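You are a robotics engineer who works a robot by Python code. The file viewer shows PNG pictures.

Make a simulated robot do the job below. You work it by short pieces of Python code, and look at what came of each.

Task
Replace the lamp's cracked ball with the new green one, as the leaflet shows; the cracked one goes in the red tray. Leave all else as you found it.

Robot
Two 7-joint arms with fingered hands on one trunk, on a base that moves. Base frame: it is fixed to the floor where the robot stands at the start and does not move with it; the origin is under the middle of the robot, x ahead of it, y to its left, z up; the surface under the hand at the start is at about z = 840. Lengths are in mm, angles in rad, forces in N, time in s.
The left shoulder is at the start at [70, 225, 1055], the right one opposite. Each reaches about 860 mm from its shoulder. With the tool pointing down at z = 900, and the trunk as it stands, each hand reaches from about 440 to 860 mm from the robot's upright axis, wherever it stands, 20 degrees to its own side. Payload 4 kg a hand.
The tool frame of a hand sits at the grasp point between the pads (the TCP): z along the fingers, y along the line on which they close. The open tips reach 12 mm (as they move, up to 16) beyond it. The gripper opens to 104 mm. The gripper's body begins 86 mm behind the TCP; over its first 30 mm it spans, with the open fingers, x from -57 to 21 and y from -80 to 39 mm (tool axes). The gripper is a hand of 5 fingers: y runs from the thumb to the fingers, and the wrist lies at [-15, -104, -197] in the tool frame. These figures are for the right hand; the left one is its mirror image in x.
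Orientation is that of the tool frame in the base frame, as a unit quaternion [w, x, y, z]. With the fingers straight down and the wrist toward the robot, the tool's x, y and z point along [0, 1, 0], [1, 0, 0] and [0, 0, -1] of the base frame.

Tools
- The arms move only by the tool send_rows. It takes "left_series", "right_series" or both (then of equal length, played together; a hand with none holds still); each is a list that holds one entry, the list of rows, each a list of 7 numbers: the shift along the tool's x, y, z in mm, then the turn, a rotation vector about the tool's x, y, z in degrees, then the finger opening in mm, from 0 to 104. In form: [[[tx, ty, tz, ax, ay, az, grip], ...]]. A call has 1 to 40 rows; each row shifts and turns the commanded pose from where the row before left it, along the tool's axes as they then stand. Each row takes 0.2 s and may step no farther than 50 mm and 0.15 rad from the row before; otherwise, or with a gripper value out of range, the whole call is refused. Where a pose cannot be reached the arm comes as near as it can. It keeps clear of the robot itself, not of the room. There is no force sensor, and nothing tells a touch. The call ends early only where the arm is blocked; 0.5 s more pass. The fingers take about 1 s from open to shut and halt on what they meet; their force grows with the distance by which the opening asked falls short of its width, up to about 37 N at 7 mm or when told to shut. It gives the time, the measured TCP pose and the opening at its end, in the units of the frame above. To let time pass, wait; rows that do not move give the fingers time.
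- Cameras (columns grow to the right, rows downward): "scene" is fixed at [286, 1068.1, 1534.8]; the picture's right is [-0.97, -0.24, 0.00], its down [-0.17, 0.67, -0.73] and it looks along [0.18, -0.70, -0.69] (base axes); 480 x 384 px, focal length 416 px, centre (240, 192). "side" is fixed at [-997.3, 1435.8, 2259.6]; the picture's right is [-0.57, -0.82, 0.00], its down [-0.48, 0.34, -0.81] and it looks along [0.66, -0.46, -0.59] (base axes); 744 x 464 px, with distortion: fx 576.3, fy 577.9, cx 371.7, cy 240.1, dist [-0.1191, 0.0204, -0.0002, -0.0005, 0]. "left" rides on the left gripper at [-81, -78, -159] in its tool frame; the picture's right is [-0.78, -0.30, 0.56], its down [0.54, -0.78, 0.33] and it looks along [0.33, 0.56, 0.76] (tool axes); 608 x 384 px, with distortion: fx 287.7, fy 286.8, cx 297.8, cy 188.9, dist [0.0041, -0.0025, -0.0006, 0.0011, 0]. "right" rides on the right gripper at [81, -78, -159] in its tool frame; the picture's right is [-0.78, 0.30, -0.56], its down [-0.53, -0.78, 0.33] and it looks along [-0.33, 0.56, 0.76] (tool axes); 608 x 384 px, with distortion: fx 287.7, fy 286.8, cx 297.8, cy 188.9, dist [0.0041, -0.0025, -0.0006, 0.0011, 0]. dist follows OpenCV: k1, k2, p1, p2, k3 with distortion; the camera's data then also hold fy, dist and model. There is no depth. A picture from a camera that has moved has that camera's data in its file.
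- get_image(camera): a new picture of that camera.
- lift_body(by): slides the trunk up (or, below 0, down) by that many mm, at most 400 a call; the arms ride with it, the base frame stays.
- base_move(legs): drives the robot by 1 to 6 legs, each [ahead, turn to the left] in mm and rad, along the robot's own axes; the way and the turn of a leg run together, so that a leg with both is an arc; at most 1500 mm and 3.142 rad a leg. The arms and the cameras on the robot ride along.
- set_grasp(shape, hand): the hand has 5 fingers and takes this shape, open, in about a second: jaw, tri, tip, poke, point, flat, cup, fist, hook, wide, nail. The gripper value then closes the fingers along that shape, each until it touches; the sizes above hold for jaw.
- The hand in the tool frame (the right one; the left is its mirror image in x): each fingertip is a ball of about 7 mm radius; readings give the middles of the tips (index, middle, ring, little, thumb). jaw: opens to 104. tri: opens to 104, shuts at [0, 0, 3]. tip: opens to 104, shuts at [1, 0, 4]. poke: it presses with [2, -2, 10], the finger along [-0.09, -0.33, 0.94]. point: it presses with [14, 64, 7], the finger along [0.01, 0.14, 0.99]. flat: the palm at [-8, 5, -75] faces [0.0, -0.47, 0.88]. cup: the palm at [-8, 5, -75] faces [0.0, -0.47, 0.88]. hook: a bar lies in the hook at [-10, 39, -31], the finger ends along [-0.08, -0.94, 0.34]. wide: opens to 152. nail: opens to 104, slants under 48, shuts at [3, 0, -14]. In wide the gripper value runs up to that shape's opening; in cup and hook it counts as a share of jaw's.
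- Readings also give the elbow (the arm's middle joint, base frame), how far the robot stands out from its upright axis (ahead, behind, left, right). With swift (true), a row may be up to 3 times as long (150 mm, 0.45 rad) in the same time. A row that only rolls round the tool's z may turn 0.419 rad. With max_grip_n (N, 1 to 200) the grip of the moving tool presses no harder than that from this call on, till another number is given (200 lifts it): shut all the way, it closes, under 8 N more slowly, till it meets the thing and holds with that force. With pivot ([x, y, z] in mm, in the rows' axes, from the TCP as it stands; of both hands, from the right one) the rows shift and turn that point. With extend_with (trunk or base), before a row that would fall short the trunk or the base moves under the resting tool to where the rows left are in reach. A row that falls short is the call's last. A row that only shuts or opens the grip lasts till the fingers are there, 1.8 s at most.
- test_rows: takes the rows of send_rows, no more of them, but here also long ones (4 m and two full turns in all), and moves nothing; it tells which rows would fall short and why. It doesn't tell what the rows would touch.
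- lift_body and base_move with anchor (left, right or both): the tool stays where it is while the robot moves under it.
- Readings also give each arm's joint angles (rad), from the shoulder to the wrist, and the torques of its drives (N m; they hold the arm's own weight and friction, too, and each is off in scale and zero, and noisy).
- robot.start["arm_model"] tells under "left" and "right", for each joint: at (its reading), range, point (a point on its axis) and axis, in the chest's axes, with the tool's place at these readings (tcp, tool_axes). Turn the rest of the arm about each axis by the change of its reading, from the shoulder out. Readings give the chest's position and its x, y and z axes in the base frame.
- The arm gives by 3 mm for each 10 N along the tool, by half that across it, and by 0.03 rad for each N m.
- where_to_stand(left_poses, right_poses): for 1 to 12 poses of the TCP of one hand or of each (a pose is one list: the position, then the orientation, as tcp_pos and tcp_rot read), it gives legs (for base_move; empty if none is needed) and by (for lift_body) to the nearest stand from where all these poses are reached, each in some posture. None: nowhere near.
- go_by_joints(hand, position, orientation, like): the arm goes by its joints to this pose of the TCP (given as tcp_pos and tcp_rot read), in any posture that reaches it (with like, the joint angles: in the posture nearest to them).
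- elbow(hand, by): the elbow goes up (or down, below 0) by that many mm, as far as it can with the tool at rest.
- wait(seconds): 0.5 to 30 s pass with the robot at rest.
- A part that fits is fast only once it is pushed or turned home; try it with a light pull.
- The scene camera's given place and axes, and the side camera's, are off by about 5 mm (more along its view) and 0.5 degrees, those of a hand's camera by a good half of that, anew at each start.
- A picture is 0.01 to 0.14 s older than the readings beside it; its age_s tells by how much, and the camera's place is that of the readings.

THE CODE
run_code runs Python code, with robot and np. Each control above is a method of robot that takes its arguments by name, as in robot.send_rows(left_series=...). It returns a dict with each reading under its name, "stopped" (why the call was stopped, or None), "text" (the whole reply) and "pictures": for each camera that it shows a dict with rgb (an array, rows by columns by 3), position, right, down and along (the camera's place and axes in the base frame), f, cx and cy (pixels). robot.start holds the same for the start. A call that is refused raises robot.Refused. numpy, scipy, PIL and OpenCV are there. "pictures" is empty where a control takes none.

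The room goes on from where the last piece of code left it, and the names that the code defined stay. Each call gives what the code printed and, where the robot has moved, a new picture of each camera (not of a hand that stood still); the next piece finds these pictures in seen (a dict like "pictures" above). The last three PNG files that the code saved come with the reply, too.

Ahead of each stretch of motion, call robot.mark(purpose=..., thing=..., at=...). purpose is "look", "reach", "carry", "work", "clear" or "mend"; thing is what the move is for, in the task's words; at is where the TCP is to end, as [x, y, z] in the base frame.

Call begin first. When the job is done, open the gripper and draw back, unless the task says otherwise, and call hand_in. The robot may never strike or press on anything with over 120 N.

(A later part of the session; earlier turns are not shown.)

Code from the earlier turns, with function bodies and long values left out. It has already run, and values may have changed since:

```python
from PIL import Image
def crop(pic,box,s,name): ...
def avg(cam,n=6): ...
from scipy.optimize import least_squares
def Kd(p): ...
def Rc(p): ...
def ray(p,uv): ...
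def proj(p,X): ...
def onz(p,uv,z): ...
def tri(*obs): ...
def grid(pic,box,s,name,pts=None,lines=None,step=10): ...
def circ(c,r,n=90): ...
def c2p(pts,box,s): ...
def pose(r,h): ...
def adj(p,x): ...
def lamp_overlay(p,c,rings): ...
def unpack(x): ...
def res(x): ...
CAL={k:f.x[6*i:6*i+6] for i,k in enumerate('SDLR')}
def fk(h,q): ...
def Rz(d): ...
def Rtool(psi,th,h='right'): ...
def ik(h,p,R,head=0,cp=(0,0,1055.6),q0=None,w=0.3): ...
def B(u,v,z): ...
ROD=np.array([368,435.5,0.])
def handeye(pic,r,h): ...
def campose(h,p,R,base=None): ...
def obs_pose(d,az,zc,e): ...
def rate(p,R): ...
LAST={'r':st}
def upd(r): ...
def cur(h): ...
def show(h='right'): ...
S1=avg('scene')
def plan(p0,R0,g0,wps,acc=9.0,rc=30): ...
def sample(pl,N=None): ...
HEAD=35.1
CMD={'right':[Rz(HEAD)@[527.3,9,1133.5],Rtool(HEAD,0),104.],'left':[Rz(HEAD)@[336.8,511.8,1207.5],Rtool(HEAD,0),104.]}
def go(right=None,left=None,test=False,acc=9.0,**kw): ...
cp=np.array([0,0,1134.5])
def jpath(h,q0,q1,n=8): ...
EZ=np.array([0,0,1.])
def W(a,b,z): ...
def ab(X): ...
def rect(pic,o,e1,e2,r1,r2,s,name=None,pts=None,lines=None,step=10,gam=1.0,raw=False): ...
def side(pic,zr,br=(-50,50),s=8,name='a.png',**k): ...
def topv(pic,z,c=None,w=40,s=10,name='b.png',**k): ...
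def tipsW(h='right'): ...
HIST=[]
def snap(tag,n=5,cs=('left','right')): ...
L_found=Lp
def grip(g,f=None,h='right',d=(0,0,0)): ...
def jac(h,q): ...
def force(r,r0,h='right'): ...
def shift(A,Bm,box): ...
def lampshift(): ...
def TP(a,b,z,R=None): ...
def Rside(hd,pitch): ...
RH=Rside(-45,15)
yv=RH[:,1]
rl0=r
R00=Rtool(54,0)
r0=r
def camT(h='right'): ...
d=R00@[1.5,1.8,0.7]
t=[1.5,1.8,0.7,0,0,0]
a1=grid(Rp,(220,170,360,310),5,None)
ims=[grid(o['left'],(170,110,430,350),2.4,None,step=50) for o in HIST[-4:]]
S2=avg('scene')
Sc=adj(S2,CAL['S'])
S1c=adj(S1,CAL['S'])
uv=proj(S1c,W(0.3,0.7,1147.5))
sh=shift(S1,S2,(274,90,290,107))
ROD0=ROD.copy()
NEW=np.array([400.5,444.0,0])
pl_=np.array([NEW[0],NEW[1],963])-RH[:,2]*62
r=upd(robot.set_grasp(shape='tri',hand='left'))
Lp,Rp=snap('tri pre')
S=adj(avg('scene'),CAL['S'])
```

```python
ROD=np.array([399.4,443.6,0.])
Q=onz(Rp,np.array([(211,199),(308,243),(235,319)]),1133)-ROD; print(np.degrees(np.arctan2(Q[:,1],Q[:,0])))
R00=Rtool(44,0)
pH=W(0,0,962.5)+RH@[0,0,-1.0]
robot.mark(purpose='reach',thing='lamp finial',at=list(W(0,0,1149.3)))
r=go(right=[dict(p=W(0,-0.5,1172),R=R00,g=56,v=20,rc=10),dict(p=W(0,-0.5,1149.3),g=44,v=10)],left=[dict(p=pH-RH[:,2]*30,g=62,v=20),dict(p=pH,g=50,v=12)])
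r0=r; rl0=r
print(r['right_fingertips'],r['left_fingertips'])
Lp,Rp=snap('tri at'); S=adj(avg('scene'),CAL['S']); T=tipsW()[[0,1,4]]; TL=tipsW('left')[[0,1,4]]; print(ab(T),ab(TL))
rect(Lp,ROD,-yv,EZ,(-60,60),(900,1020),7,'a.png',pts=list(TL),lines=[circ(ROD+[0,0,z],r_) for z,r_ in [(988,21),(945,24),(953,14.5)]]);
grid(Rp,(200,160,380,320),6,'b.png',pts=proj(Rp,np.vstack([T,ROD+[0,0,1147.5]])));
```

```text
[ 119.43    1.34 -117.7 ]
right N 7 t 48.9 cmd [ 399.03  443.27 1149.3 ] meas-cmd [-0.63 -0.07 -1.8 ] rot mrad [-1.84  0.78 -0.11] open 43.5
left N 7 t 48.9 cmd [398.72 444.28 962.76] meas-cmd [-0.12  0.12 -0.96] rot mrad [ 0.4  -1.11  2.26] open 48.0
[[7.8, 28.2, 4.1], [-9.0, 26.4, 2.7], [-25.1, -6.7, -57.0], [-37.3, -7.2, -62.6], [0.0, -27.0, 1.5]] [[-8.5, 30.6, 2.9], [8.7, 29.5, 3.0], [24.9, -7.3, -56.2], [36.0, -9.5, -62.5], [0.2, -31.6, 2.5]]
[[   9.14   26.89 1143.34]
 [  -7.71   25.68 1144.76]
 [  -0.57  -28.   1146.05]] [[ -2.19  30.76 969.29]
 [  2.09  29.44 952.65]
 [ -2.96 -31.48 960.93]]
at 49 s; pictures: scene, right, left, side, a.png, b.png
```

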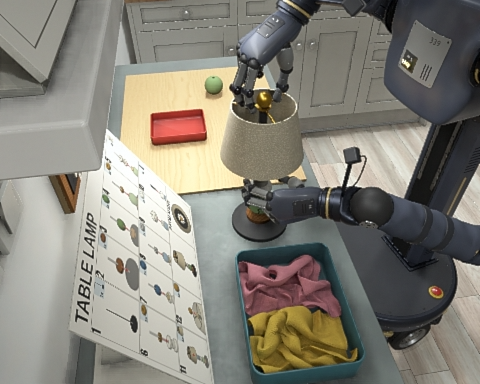

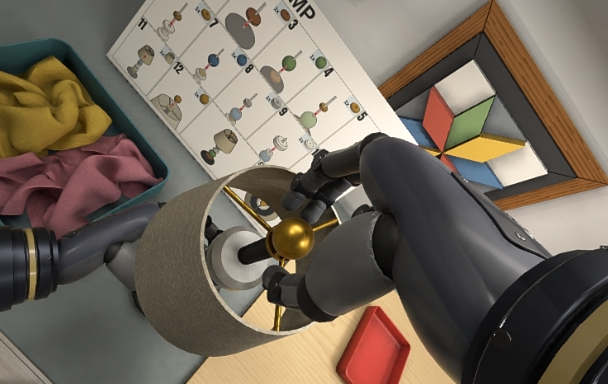

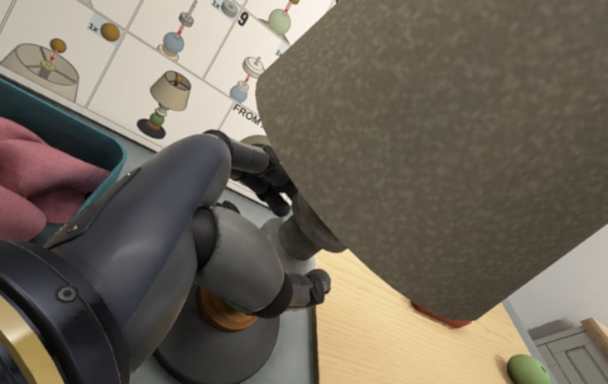

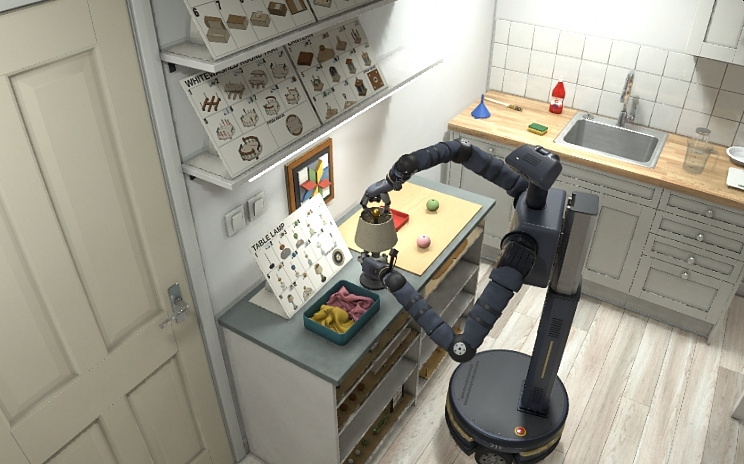

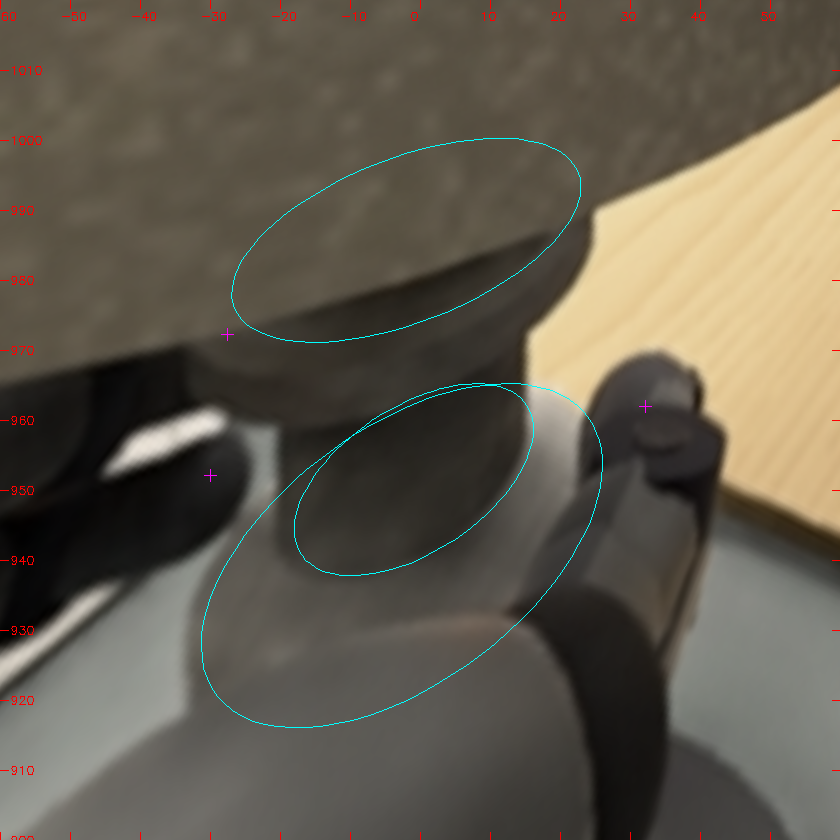

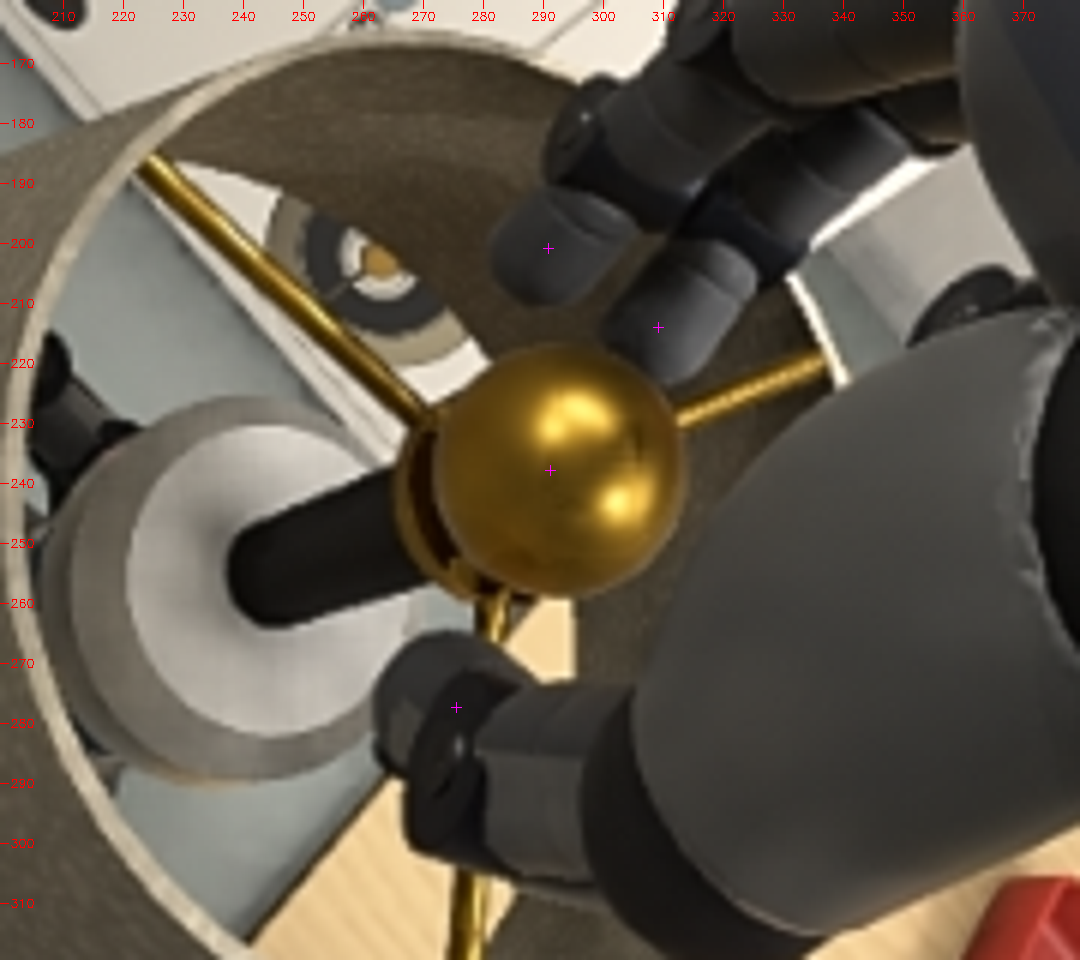

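```python
robot.mark(purpose='reach',thing='lamp finial',at=list(CMD['right'][0]))
r=upd(robot.send_rows(right_series=[[[0,0,0,0,0,0,0]]],left_series=[[[0,0,0,0,0,0,0]]],max_grip_n=22)); CMD['right'][2]=CMD['left'][2]=0.
print(r['time'],r['right_opening'],r['left_opening'],r['right_fingertips'],r['left_fingertips'])
print('right',force(r,r0),'left',force(r,rl0,'left'))
Lp,Rp=snap('tri closed',2); S=avg('scene',2); print(shift(S2,S,(228,196,290,243)),shift(S2,S,(219,135,305,180)))
Image.fromarray(np.hstack([grid(Rp,(220,170,360,310),5,None),grid(Lp,(230,160,370,300),5,None,gam=0.6) if False else grid(Lp,(230,160,370,300),5,None)])).save('a.png')
```

```text
50.9 6.9 18.0 [[8.2, 4.9, 4.1], [-6.9, 18.6, 4.3], [-24.9, -6.8, -55.2], [-36.7, -8.0, -62.2], [1.2, -8.3, 3.4]] [[-7.7, 5.6, 0.9], [9.7, 11.8, -0.5], [25.3, -6.3, -60.6], [37.4, -5.5, -66.4], [-0.4, 7.2, -7.0]]
right [-1.96  1.66 -1.99] left [-2.54 -2.41 -0.9 ]
[-1.17 -6.69  0.81] [ -1.77 -11.24   0.95]
at 54 s; pictures: scene, right, left, side, a.png
```

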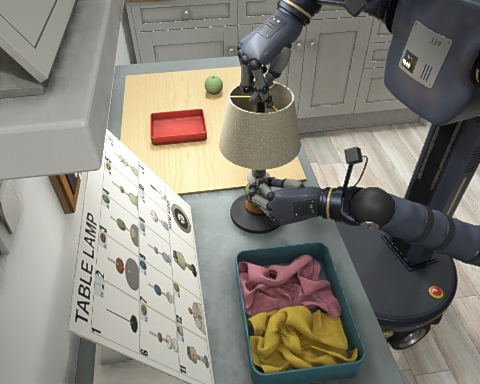

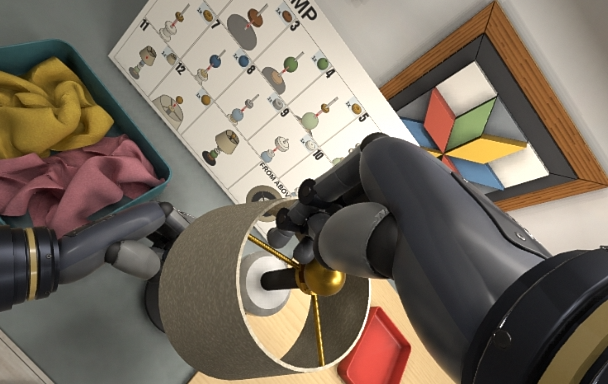

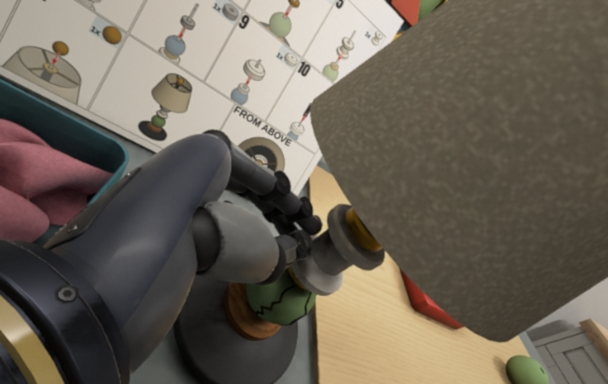

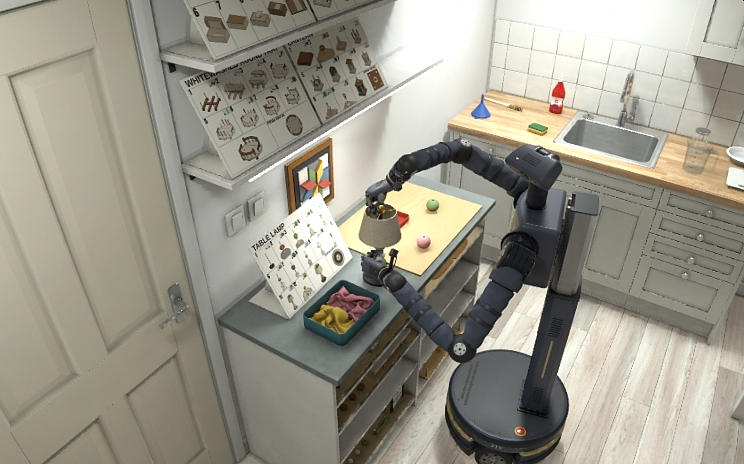

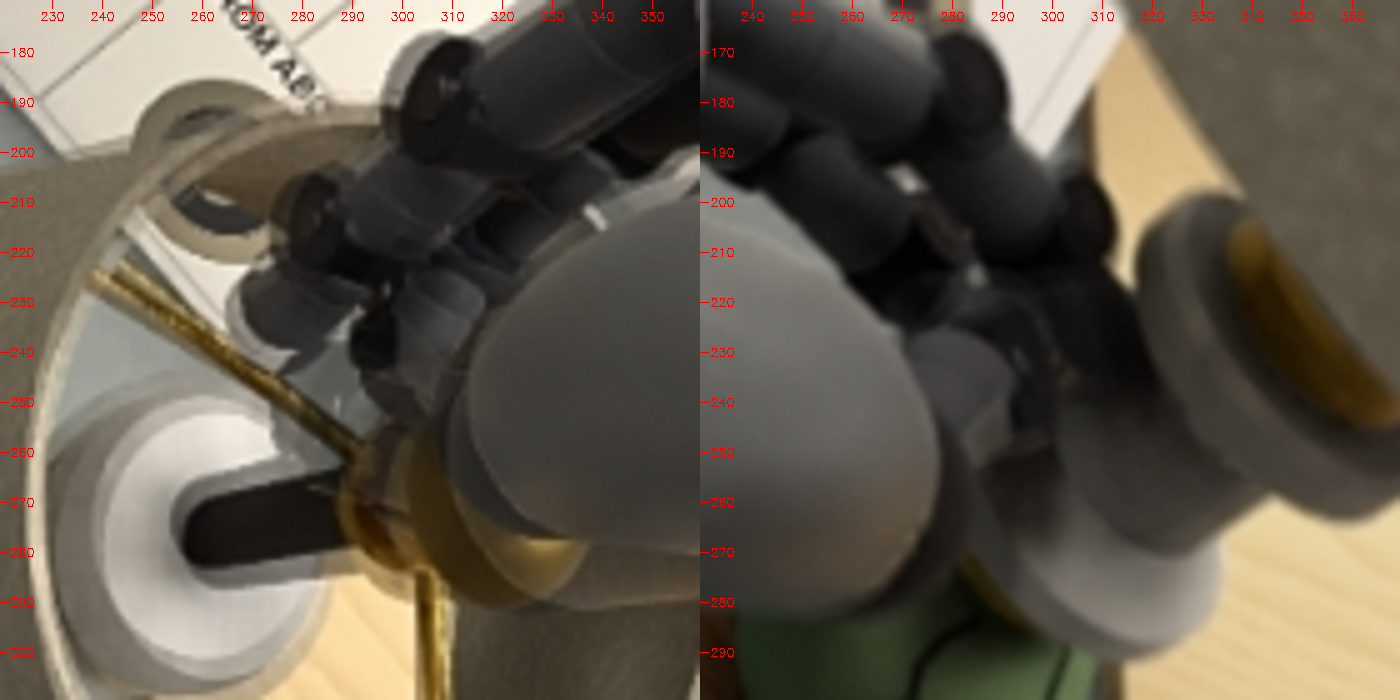

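```python
Lp,Rp=snap('after tri slip',3); S3=avg('scene'); Sc=adj(S3,CAL['S']); D3=adj(avg('side'),CAL['D'])
r=upd(robot.wait(seconds=0.5)) if False else LAST['r']
print(shift(S2,S3,(228,220,290,243)),shift(S2,S3,(219,135,305,180)))
Image.fromarray(np.hstack([grid(S2,(210,70,320,250),5,None),grid(S3,(210,70,320,250),5,None)])).save('a.png')
grid(Rp,(130,150,400,384),4,'b.png')
g=(255*(Lp['rgb']/255.)**0.6).astype(np.uint8); grid(dict(rgb=g),(150,130,430,384),4,'c.png');
```

```text
[-1.08 -8.66  0.94] [ -1.91 -11.21   0.95]
at 57 s; pictures: a.png, b.png, c.png
```

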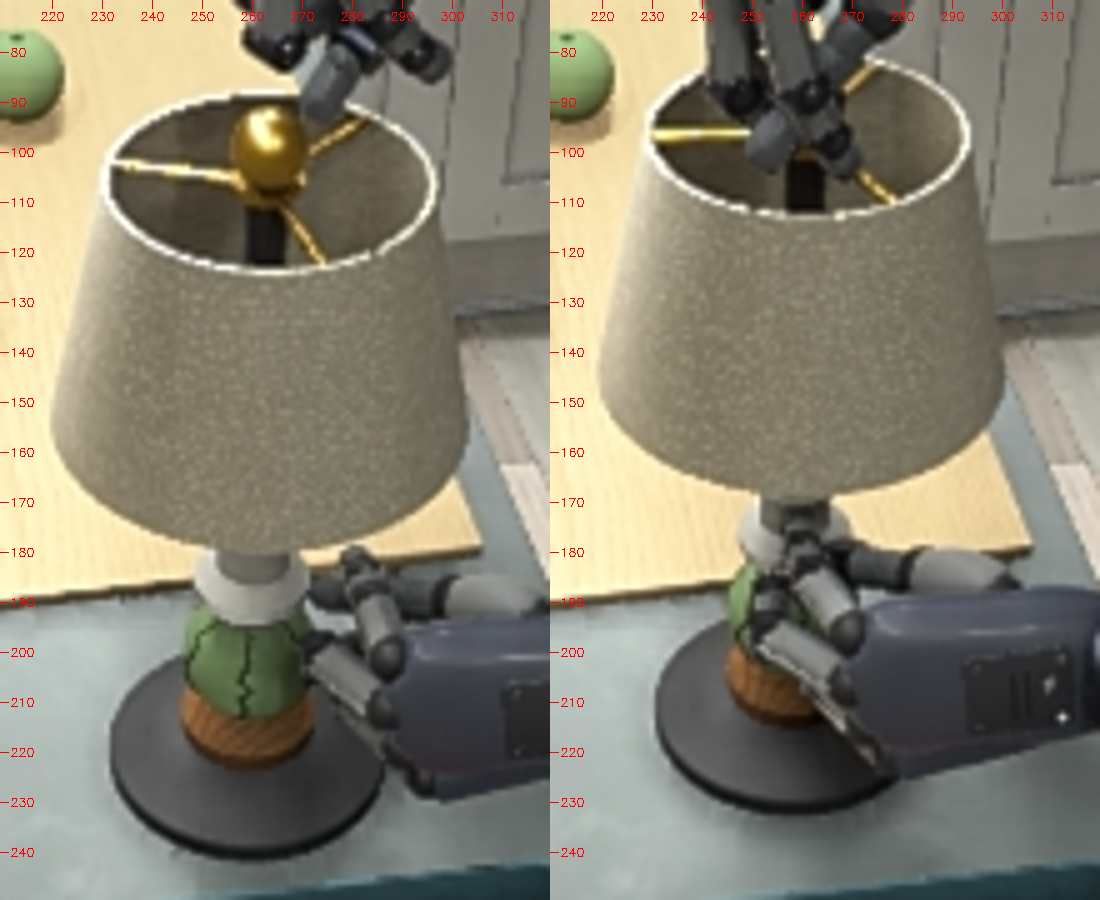

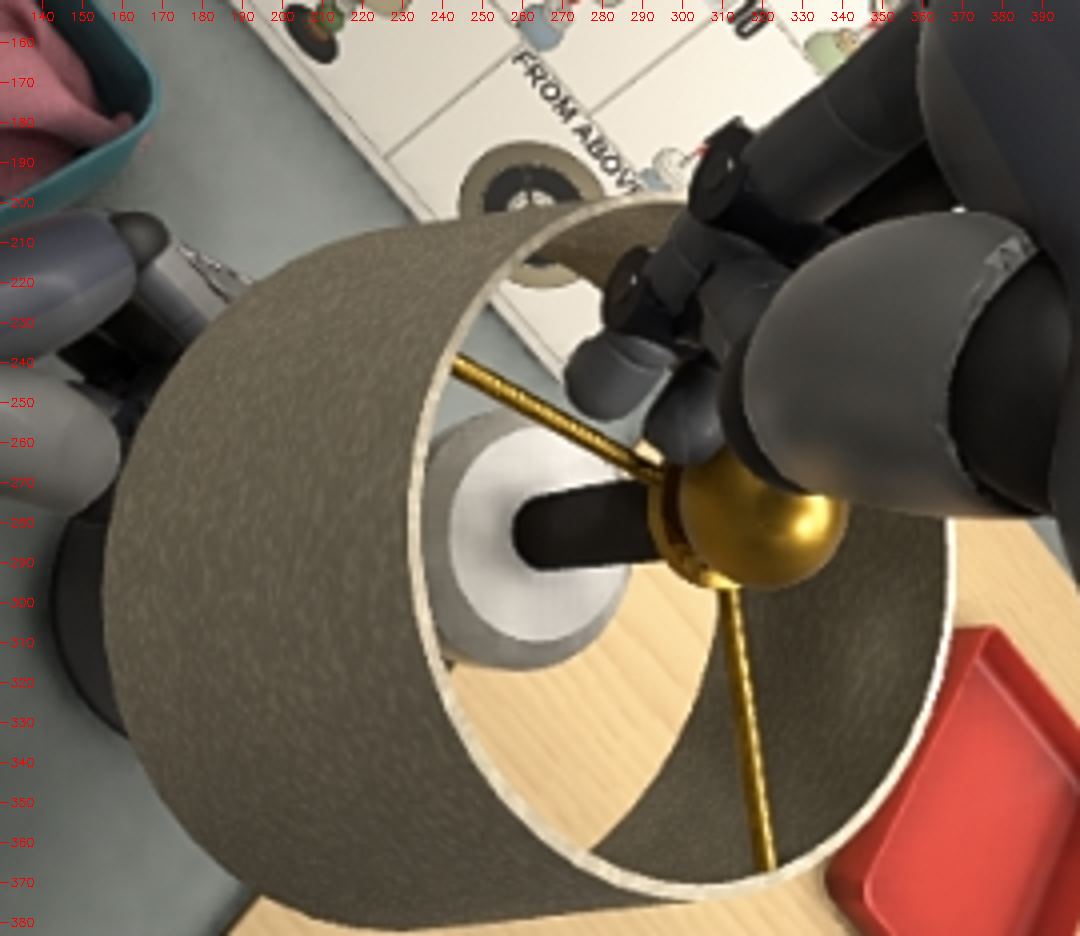

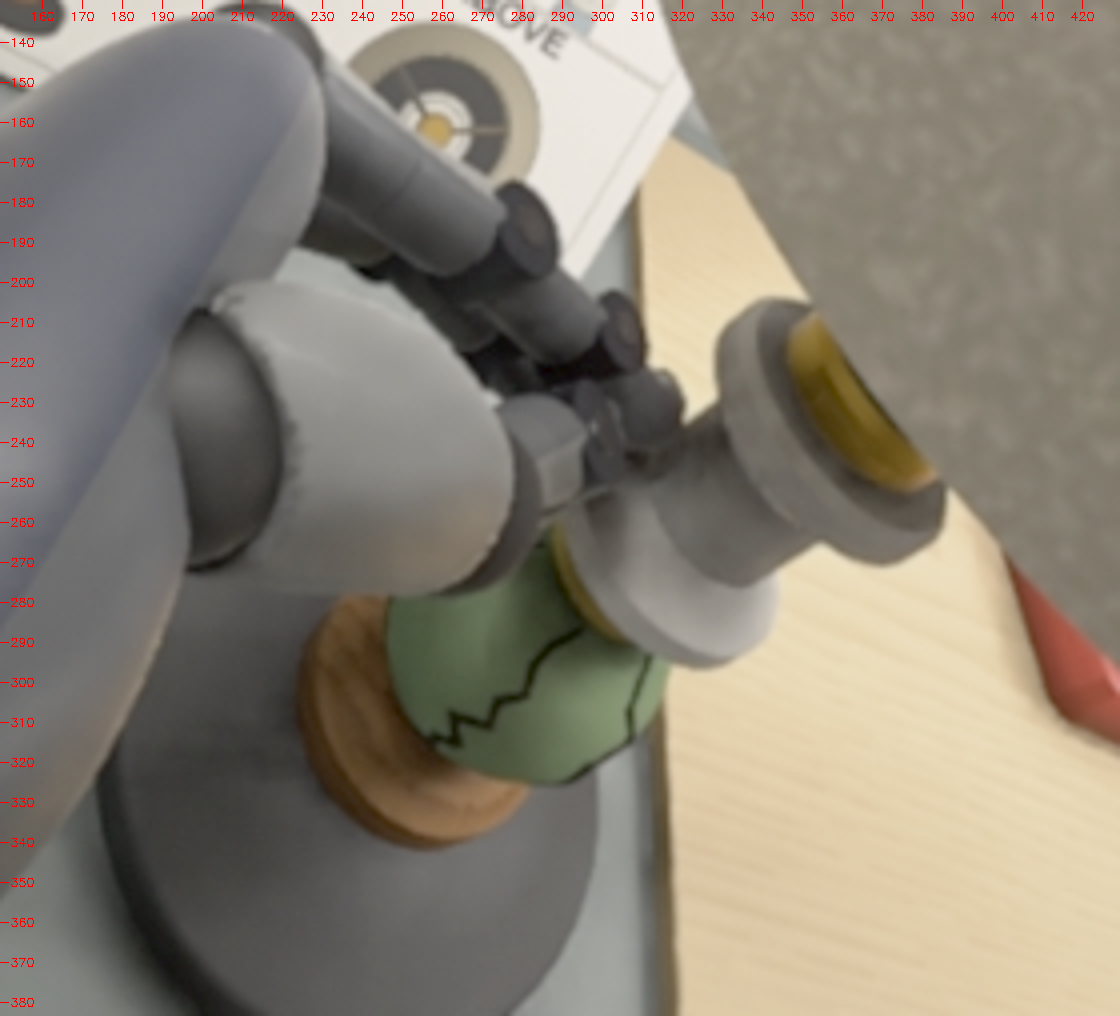

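```python
S2c=adj(S2,CAL['S'])
print('finial',onz(Rp,(320.5,276),1147.5))
print('shade top',[(z,least_squares(lambda x:np.hypot(*(onz(Rp,np.array([(233,280),(243,240),(262,211),(290,199),(238,320),(262,355),(305,372.5),(340,358),(361,320),(367,285)]),z)[:,:2]-x[:2]).T)-x[2],[400,420,57]).x) for z in(1134,1137,1140)])
print('ball L',onz(Lp,(281.5,290),899),'ref',proj(L_found,ROD0+[0,0,899]))
uv=proj(S2c,ROD+[0,0,853]); print('base S',onz(Sc,uv+[-1.08,-8.66],853))
X=onz(Sc,uv+[-1.08,-8.66],853)
grid(dict(rgb=g),(150,130,430,384),4,'c.png',lines=[proj(Lp,circ([X[0],X[1],z],r_)) for z,r_ in [(988,21),(945,24),(953,14.5),(872,28),(852,61)]]);
grid(Rp,(130,150,400,384),4,'b.png',lines=[proj(Rp,circ([X[0],X[1],z],r_)) for z,r_ in [(1137,57),(1025,80),(852,61)]]);
print(robot.get_image(camera='right')['text'])
```

```text
finial [ 408.49  414.2  1147.5 ]
shade top [(1134, array([408.94, 414.69,  57.01])), (1137, array([406.79, 415.24,  56.01])), (1140, array([404.65, 415.8 ,  55.01]))]
ball L [404.91 418.38 899.  ] ref [130.73  54.38]
base S [407.3 418.3 853. ]
taken
at 57 s; pictures: c.png, b.png
```

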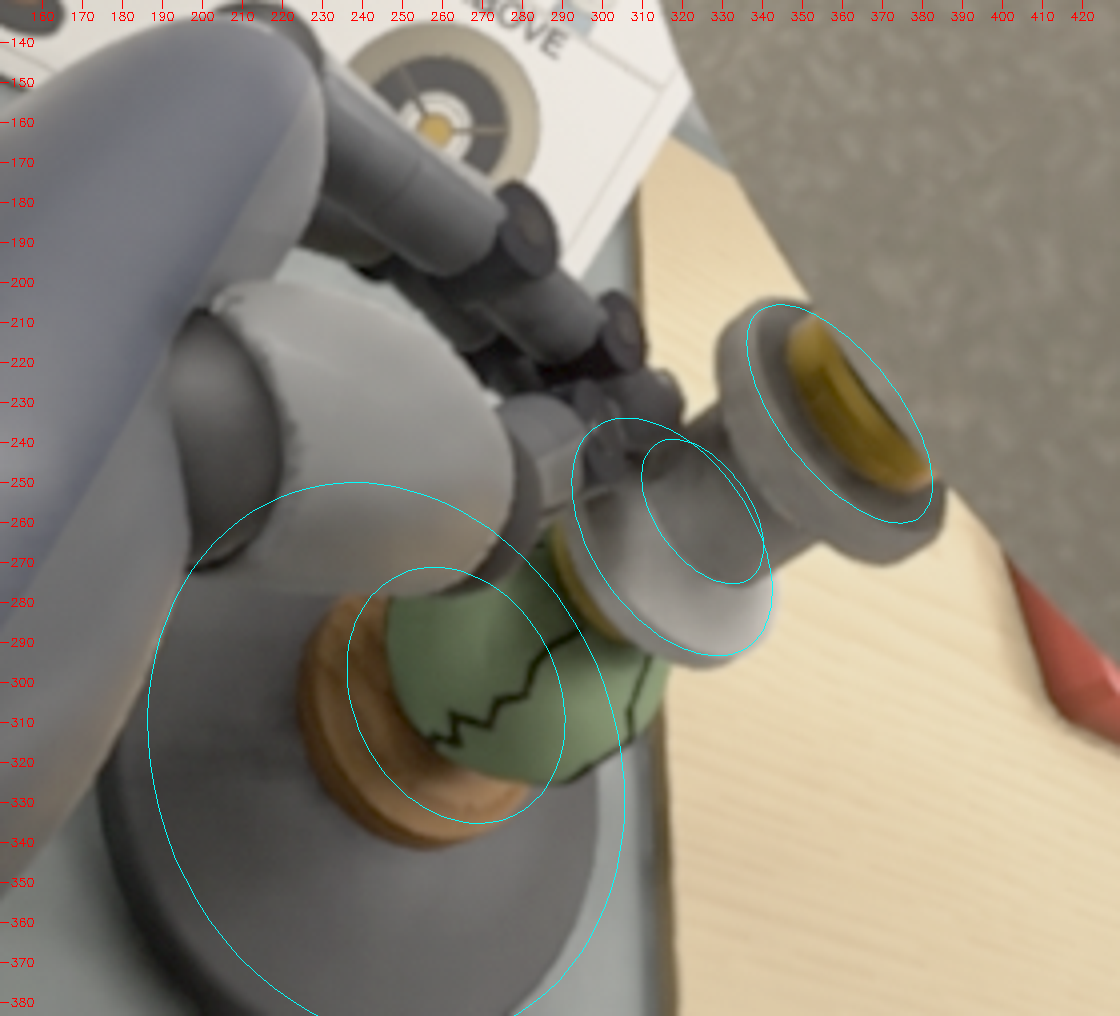

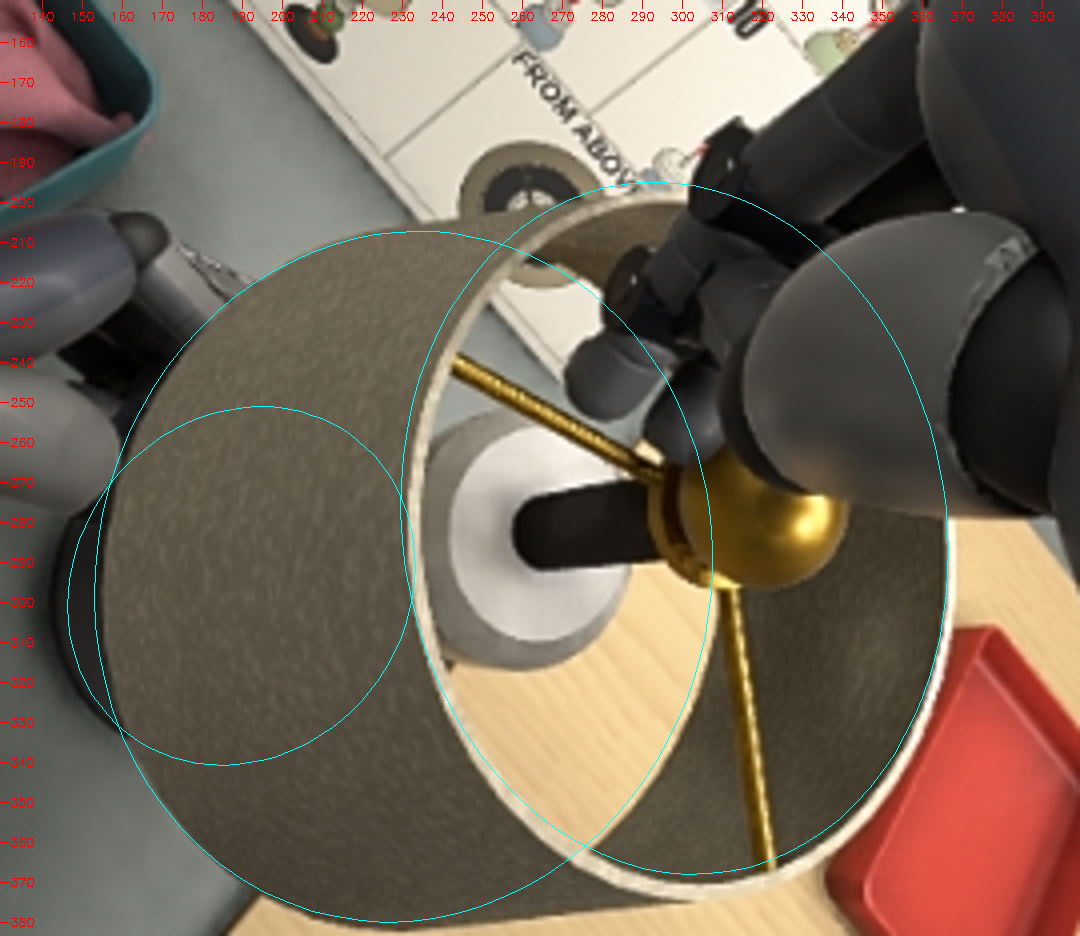

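```python
Q=onz(Rp,np.array([(243,240),(322,368)]),1133)-[408,414.5,0]; print(np.degrees(np.arctan2(Q[:,1],Q[:,0])))
ROD=np.array([406.5,417.,0.])
R06=Rtool(10,0)
wr=[dict(p=CMD['right'][0]+[0,0,42],g=5,v=20,rc=12),dict(p=W(0,0,1192),R=R06,g=50)]
wl=[dict(p=CMD['left'][0]-RH[:,2]*22,g=0,v=15,rc=10),dict(p=W(0,0,962)-RH[:,2]*60,g=30)]
go(right=wr,left=wl,test=True)
for ps in (0,10,20):
    q,e,el,wr_,mg=ik('right',[368,435,1170],Rtool(ps,0),HEAD,cp,LAST['r']['right_joint angles']); print(ps,q,e,mg)
```

```text
[ 132.85 -104.07]
12 every row is in reach
left fingertips at the last pose, as now bent (base frame): [[369.0, 455.0, 984.0], [371.0, 463.0, 968.0], [316.0, 500.0, 969.0], [309.0, 505.0, 960.0], [368.0, 459.0, 976.0]]
right fingertips at the last pose, as now bent (base frame): [[399.0, 421.0, 1191.0], [401.0, 406.0, 1194.0], [407.0, 391.0, 1256.0], [407.0, 380.0, 1261.0], [427.0, 420.0, 1201.0]]
0 [ 2.11 -0.35 -1.57  0.8  -1.73  1.86 -1.5 ] 7.29129964752822 0.05000000000075461
10 [ 2.15 -0.32 -1.63  0.85 -1.65  1.76 -1.62] 0.00037152012669105686 0.08226081389341411
20 [ 2.14 -0.24 -1.61  0.97 -1.66  1.67 -1.72] 0.00024986459572984114 0.15807318162802902
at 57 s; pictures: scene, side
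```

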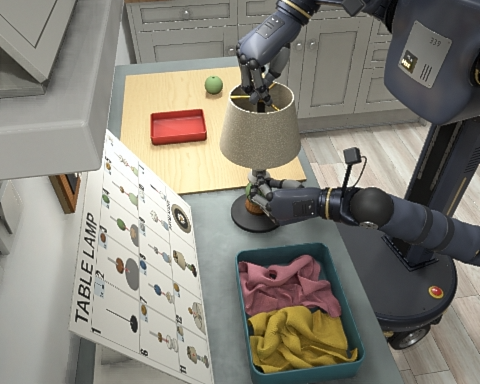

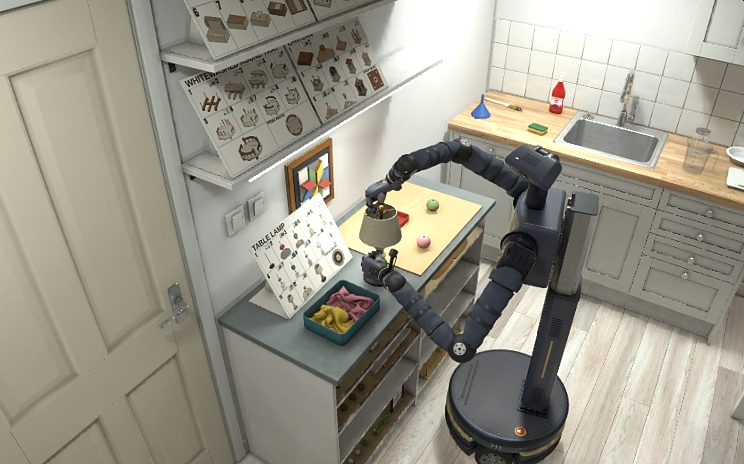

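```python
R06=Rtool(16,0)
wr=[dict(p=CMD['right'][0]+[0,0,42],g=5,v=20,rc=12),dict(p=W(0,0,1190),R=R06,g=50)]
robot.mark(purpose='mend',thing='lamp finial',at=list(W(0,0,1190)))
r=go(right=wr,left=wl)
r=upd(robot.set_grasp(shape='tip',hand='left')); CMD['left'][2]=104.
print(r['right_fingertips'],r['left_fingertips'])
Lp,Rp=snap('pre 3'); S4=avg('scene'); Sc=adj(S4,CAL['S'])
print(shift(S2,S4,(228,220,290,243)),shift(S2,S4,(219,135,305,180)),shift(S3,S4,(219,125,300,168)))
rect(Lp,ROD,-yv,EZ,(-60,60),(900,1020),7,'a.png',gam=0.7,lines=[circ(ROD+[0,0,z],r_) for z,r_ in [(988,21),(945,24),(953,14.5)]]);
grid(Rp,(190,160,370,340),6,'b.png',pts=[proj(Rp,ROD+[0,0,1147.5])],lines=[proj(Rp,circ(ROD+[0,0,1137],57))]);
```

```text
right N 11 t 59.9 cmd [ 406.5  417.  1190. ] meas-cmd [-0.1 -0.8 -1.9] rot mrad [-0.39  2.8  -5.46] open 47.6
left N 11 t 59.9 cmd [365.52 457.98 977.53] meas-cmd [0.48 1.22 0.07] rot mrad [1.47 1.48 2.4 ] open 29.9
[[9.0, 32.1, 3.5], [-9.4, 31.9, 4.2], [-24.9, -6.8, -55.2], [-36.0, -9.2, -62.2], [0.0, -33.1, 3.9]] [[-1.5, 58.4, 2.6], [8.2, -3.8, -43.9], [24.7, -8.1, -55.7], [36.6, -8.1, -62.3], [-0.3, -57.5, 2.1]]
[-1.25 -8.34  0.97] [-1.33 -8.47  0.93] [0.69 2.72 0.98]
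at 61 s; pictures: scene, right, left, side, a.png, b.png
```

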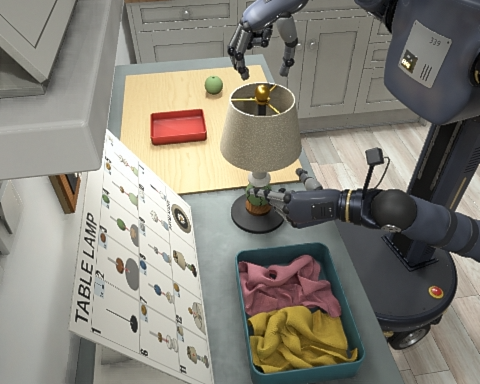

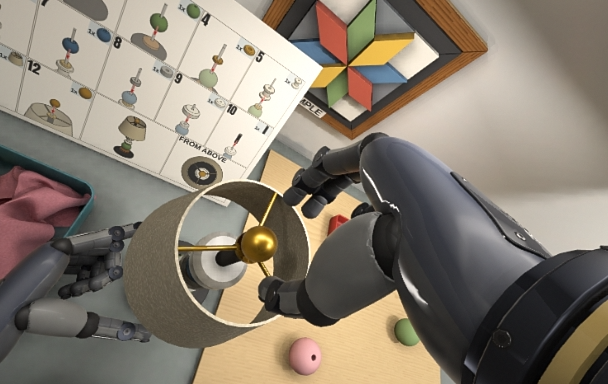

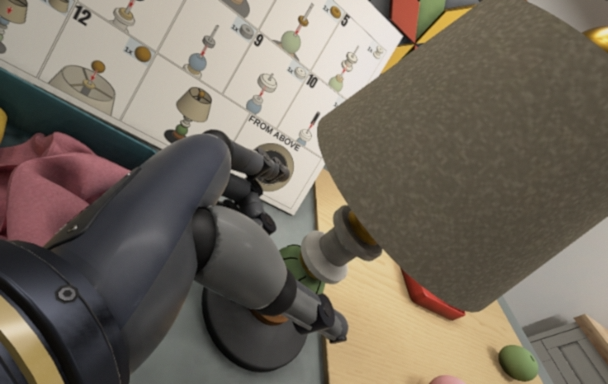

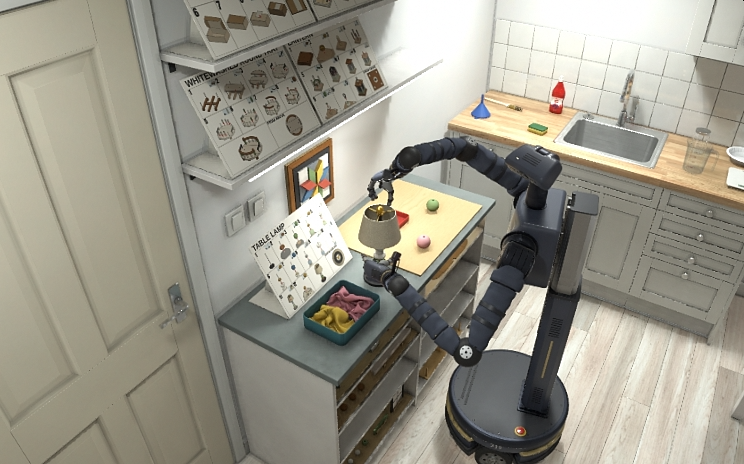

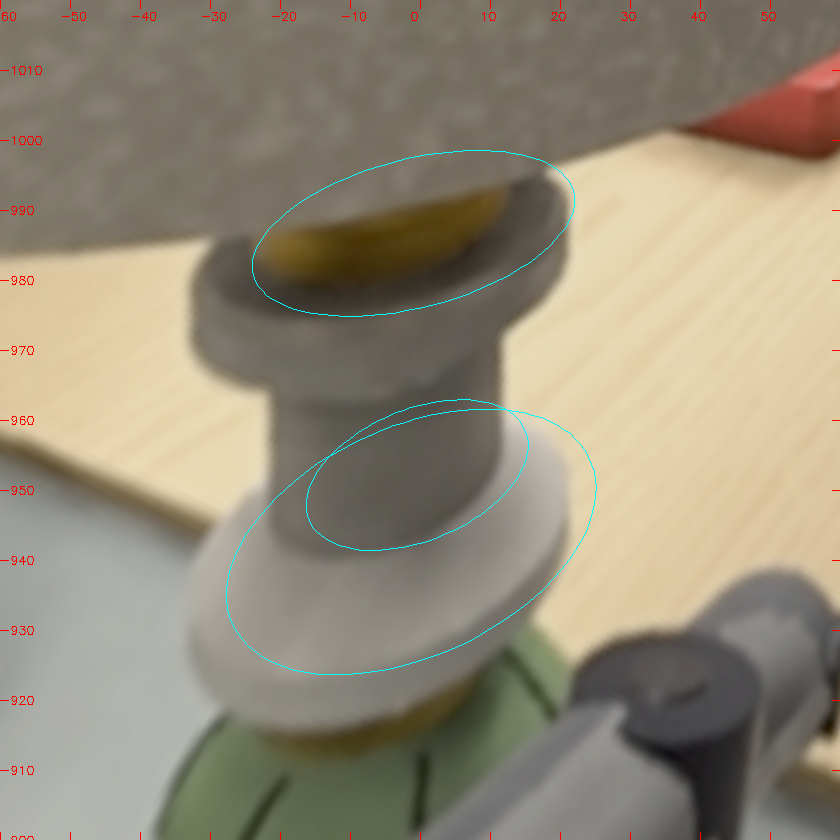

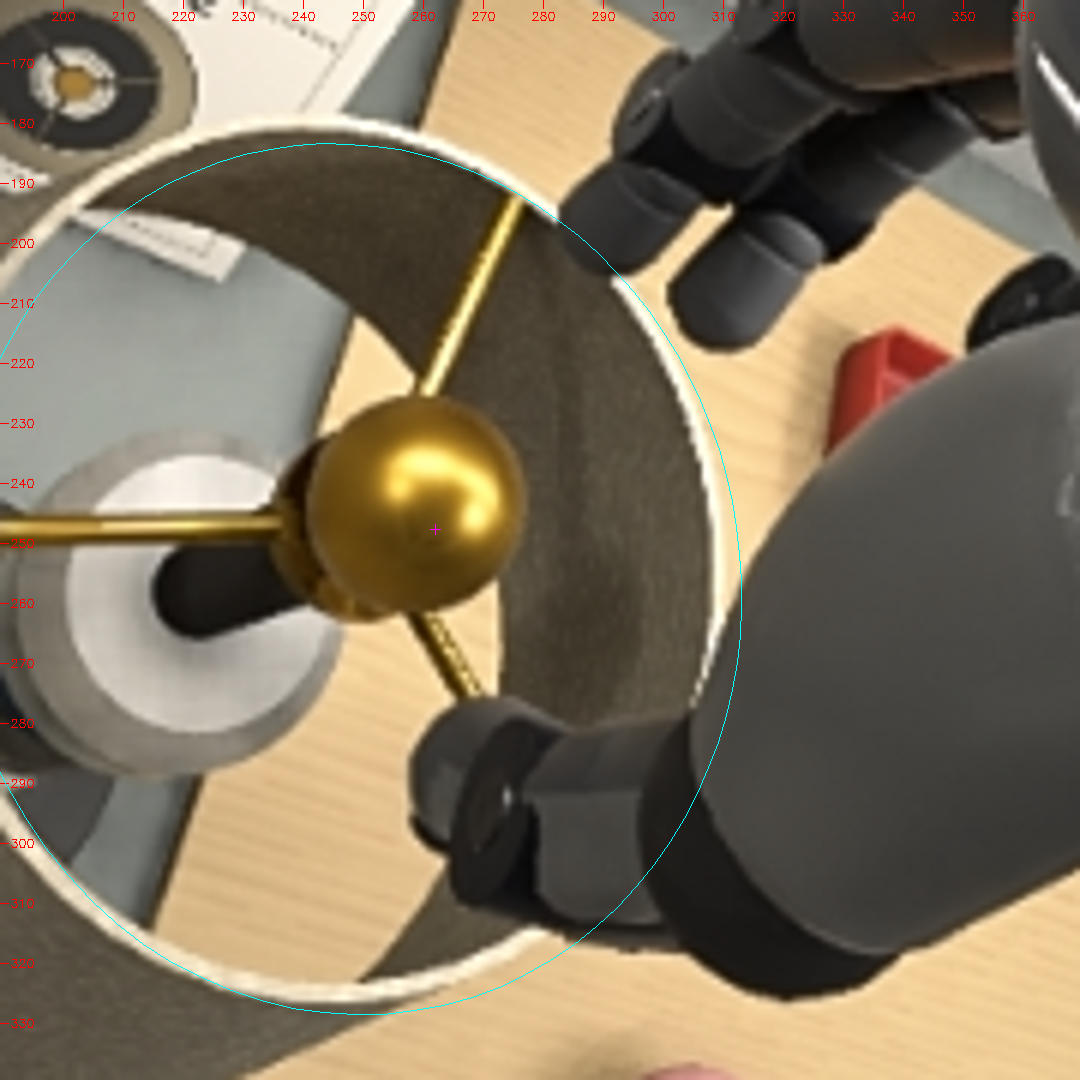

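```python
Xf=onz(Rp,(258.7,243.2),1147.5); print('finial',Xf)
uv=proj(S2c,[399.4,443.6,853]); print('base S',onz(Sc,uv+[-1.25,-8.34],853))
Xs=ROD+[0,0,960]+4.6*yv; v=Xs-Lp['position']; v[2]=0; v/=np.linalg.norm(v); print('left ray through',Xs,v,'offset of finial from that plane',np.cross(v,Xf-Xs)[2])
ROD=np.array([Xf[0],Xf[1],0.])
rect(Lp,ROD,-yv,EZ,(-60,60),(900,1020),7,'a.png',gam=0.7,lines=[circ(ROD+[0,0,z],r_) for z,r_ in [(988,21),(945,24),(953,14.5)]]);
```

```text
finial [ 407.16  421.28 1147.5 ]
base S [407.46 419.36 853.  ]
left ray through [409.75 420.25 960.  ] [ 0.94 -0.35  0.  ] offset of finial from that plane 0.061840743933465614
at 61 s; pictures: a.png
```

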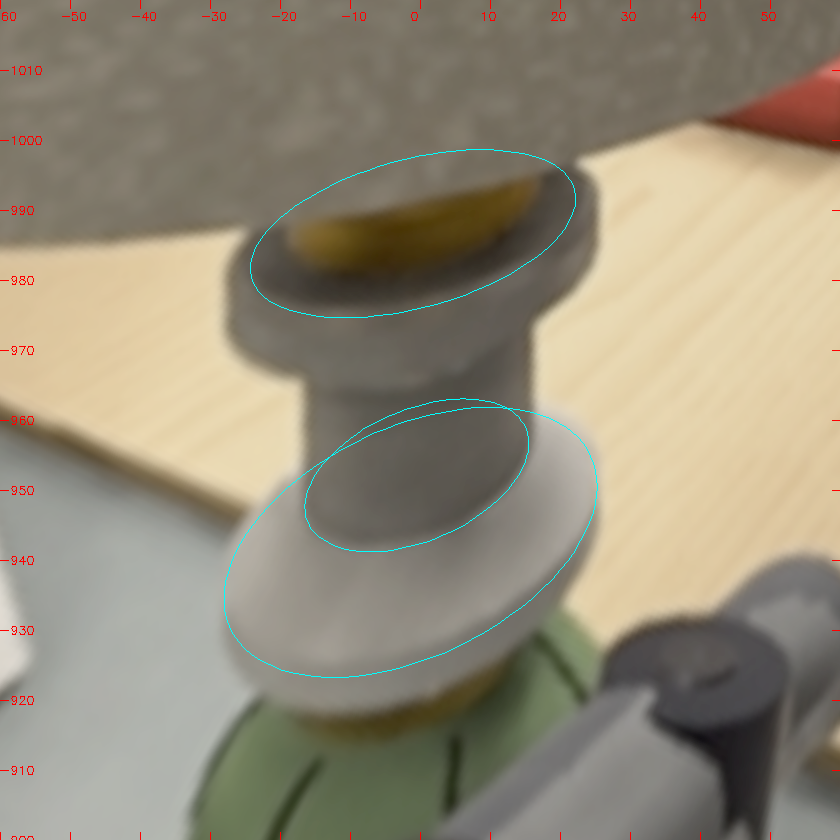

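```python
pH=W(0,0,961.5)+RH@[0,0,2.0]
pF=W(0,0,1151.0)+R06@[0,-0.7,0]
robot.mark(purpose='reach',thing='lamp finial',at=list(pF))
r=go(right=[dict(p=pF+[0,0,18],g=46,v=12,rc=10),dict(p=pF,g=42,v=8)],left=[dict(p=pH-RH[:,2]*30,g=58,v=16),dict(p=pH,g=44,v=12)])
r0=r; rl0=r
grip(26,30,h='left')
Lp,Rp=snap('fork',3); S=avg('scene',3); print(shift(S4,S,(228,212,290,235)),shift(S4,S,(219,125,300,168)),'left',force(LAST['r'],rl0,'left'))
T=tipsW()[[0,1,4]]; TL=tipsW('left')[[0,4]]; print(ab(T),ab(TL))
rect(Lp,ROD,-yv,EZ,(-60,60),(900,1020),7,'a.png',gam=0.6,pts=list(TL),lines=[circ(ROD+[0,0,z],r_) for z,r_ in [(988,21),(945,24),(953,14.5)]]);
grid(Rp,(200,160,380,320),6,'b.png',pts=proj(Rp,np.vstack([T,ROD+[0,0,1147.5]])));
```

```text
right N 6 t 62.5 cmd [ 406.49  421.09 1151.  ] meas-cmd [ 0.41 -0.69 -1.7 ] rot mrad [ 1.2   1.6  -2.66] open 41.9
left N 6 t 62.5 cmd [408.53 419.92 960.98] meas-cmd [ 0.27  0.48 -0.68] rot mrad [ 2.13 -0.11  0.33] open 37.7
grip t 63.9 open 22.6 tips [[-2.0, 12.0, 1.8], [-2.0, -13.3, 1.3]] meas-cmd [ 2.27 -4.82  0.32]
[-0.06  0.52  0.95] [0.39 0.56 0.99] left [ 4.99  0.51 -0.52]
[[  -6.48   27.15 1145.98]
 [ -23.39   19.62 1145.55]
 [  10.57  -27.76 1146.93]] [[ -8.68  10.67 962.78]
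 [ -9.49 -14.63 962.87]]
at 64 s; pictures: scene, right, left, side, a.png, b.png
```

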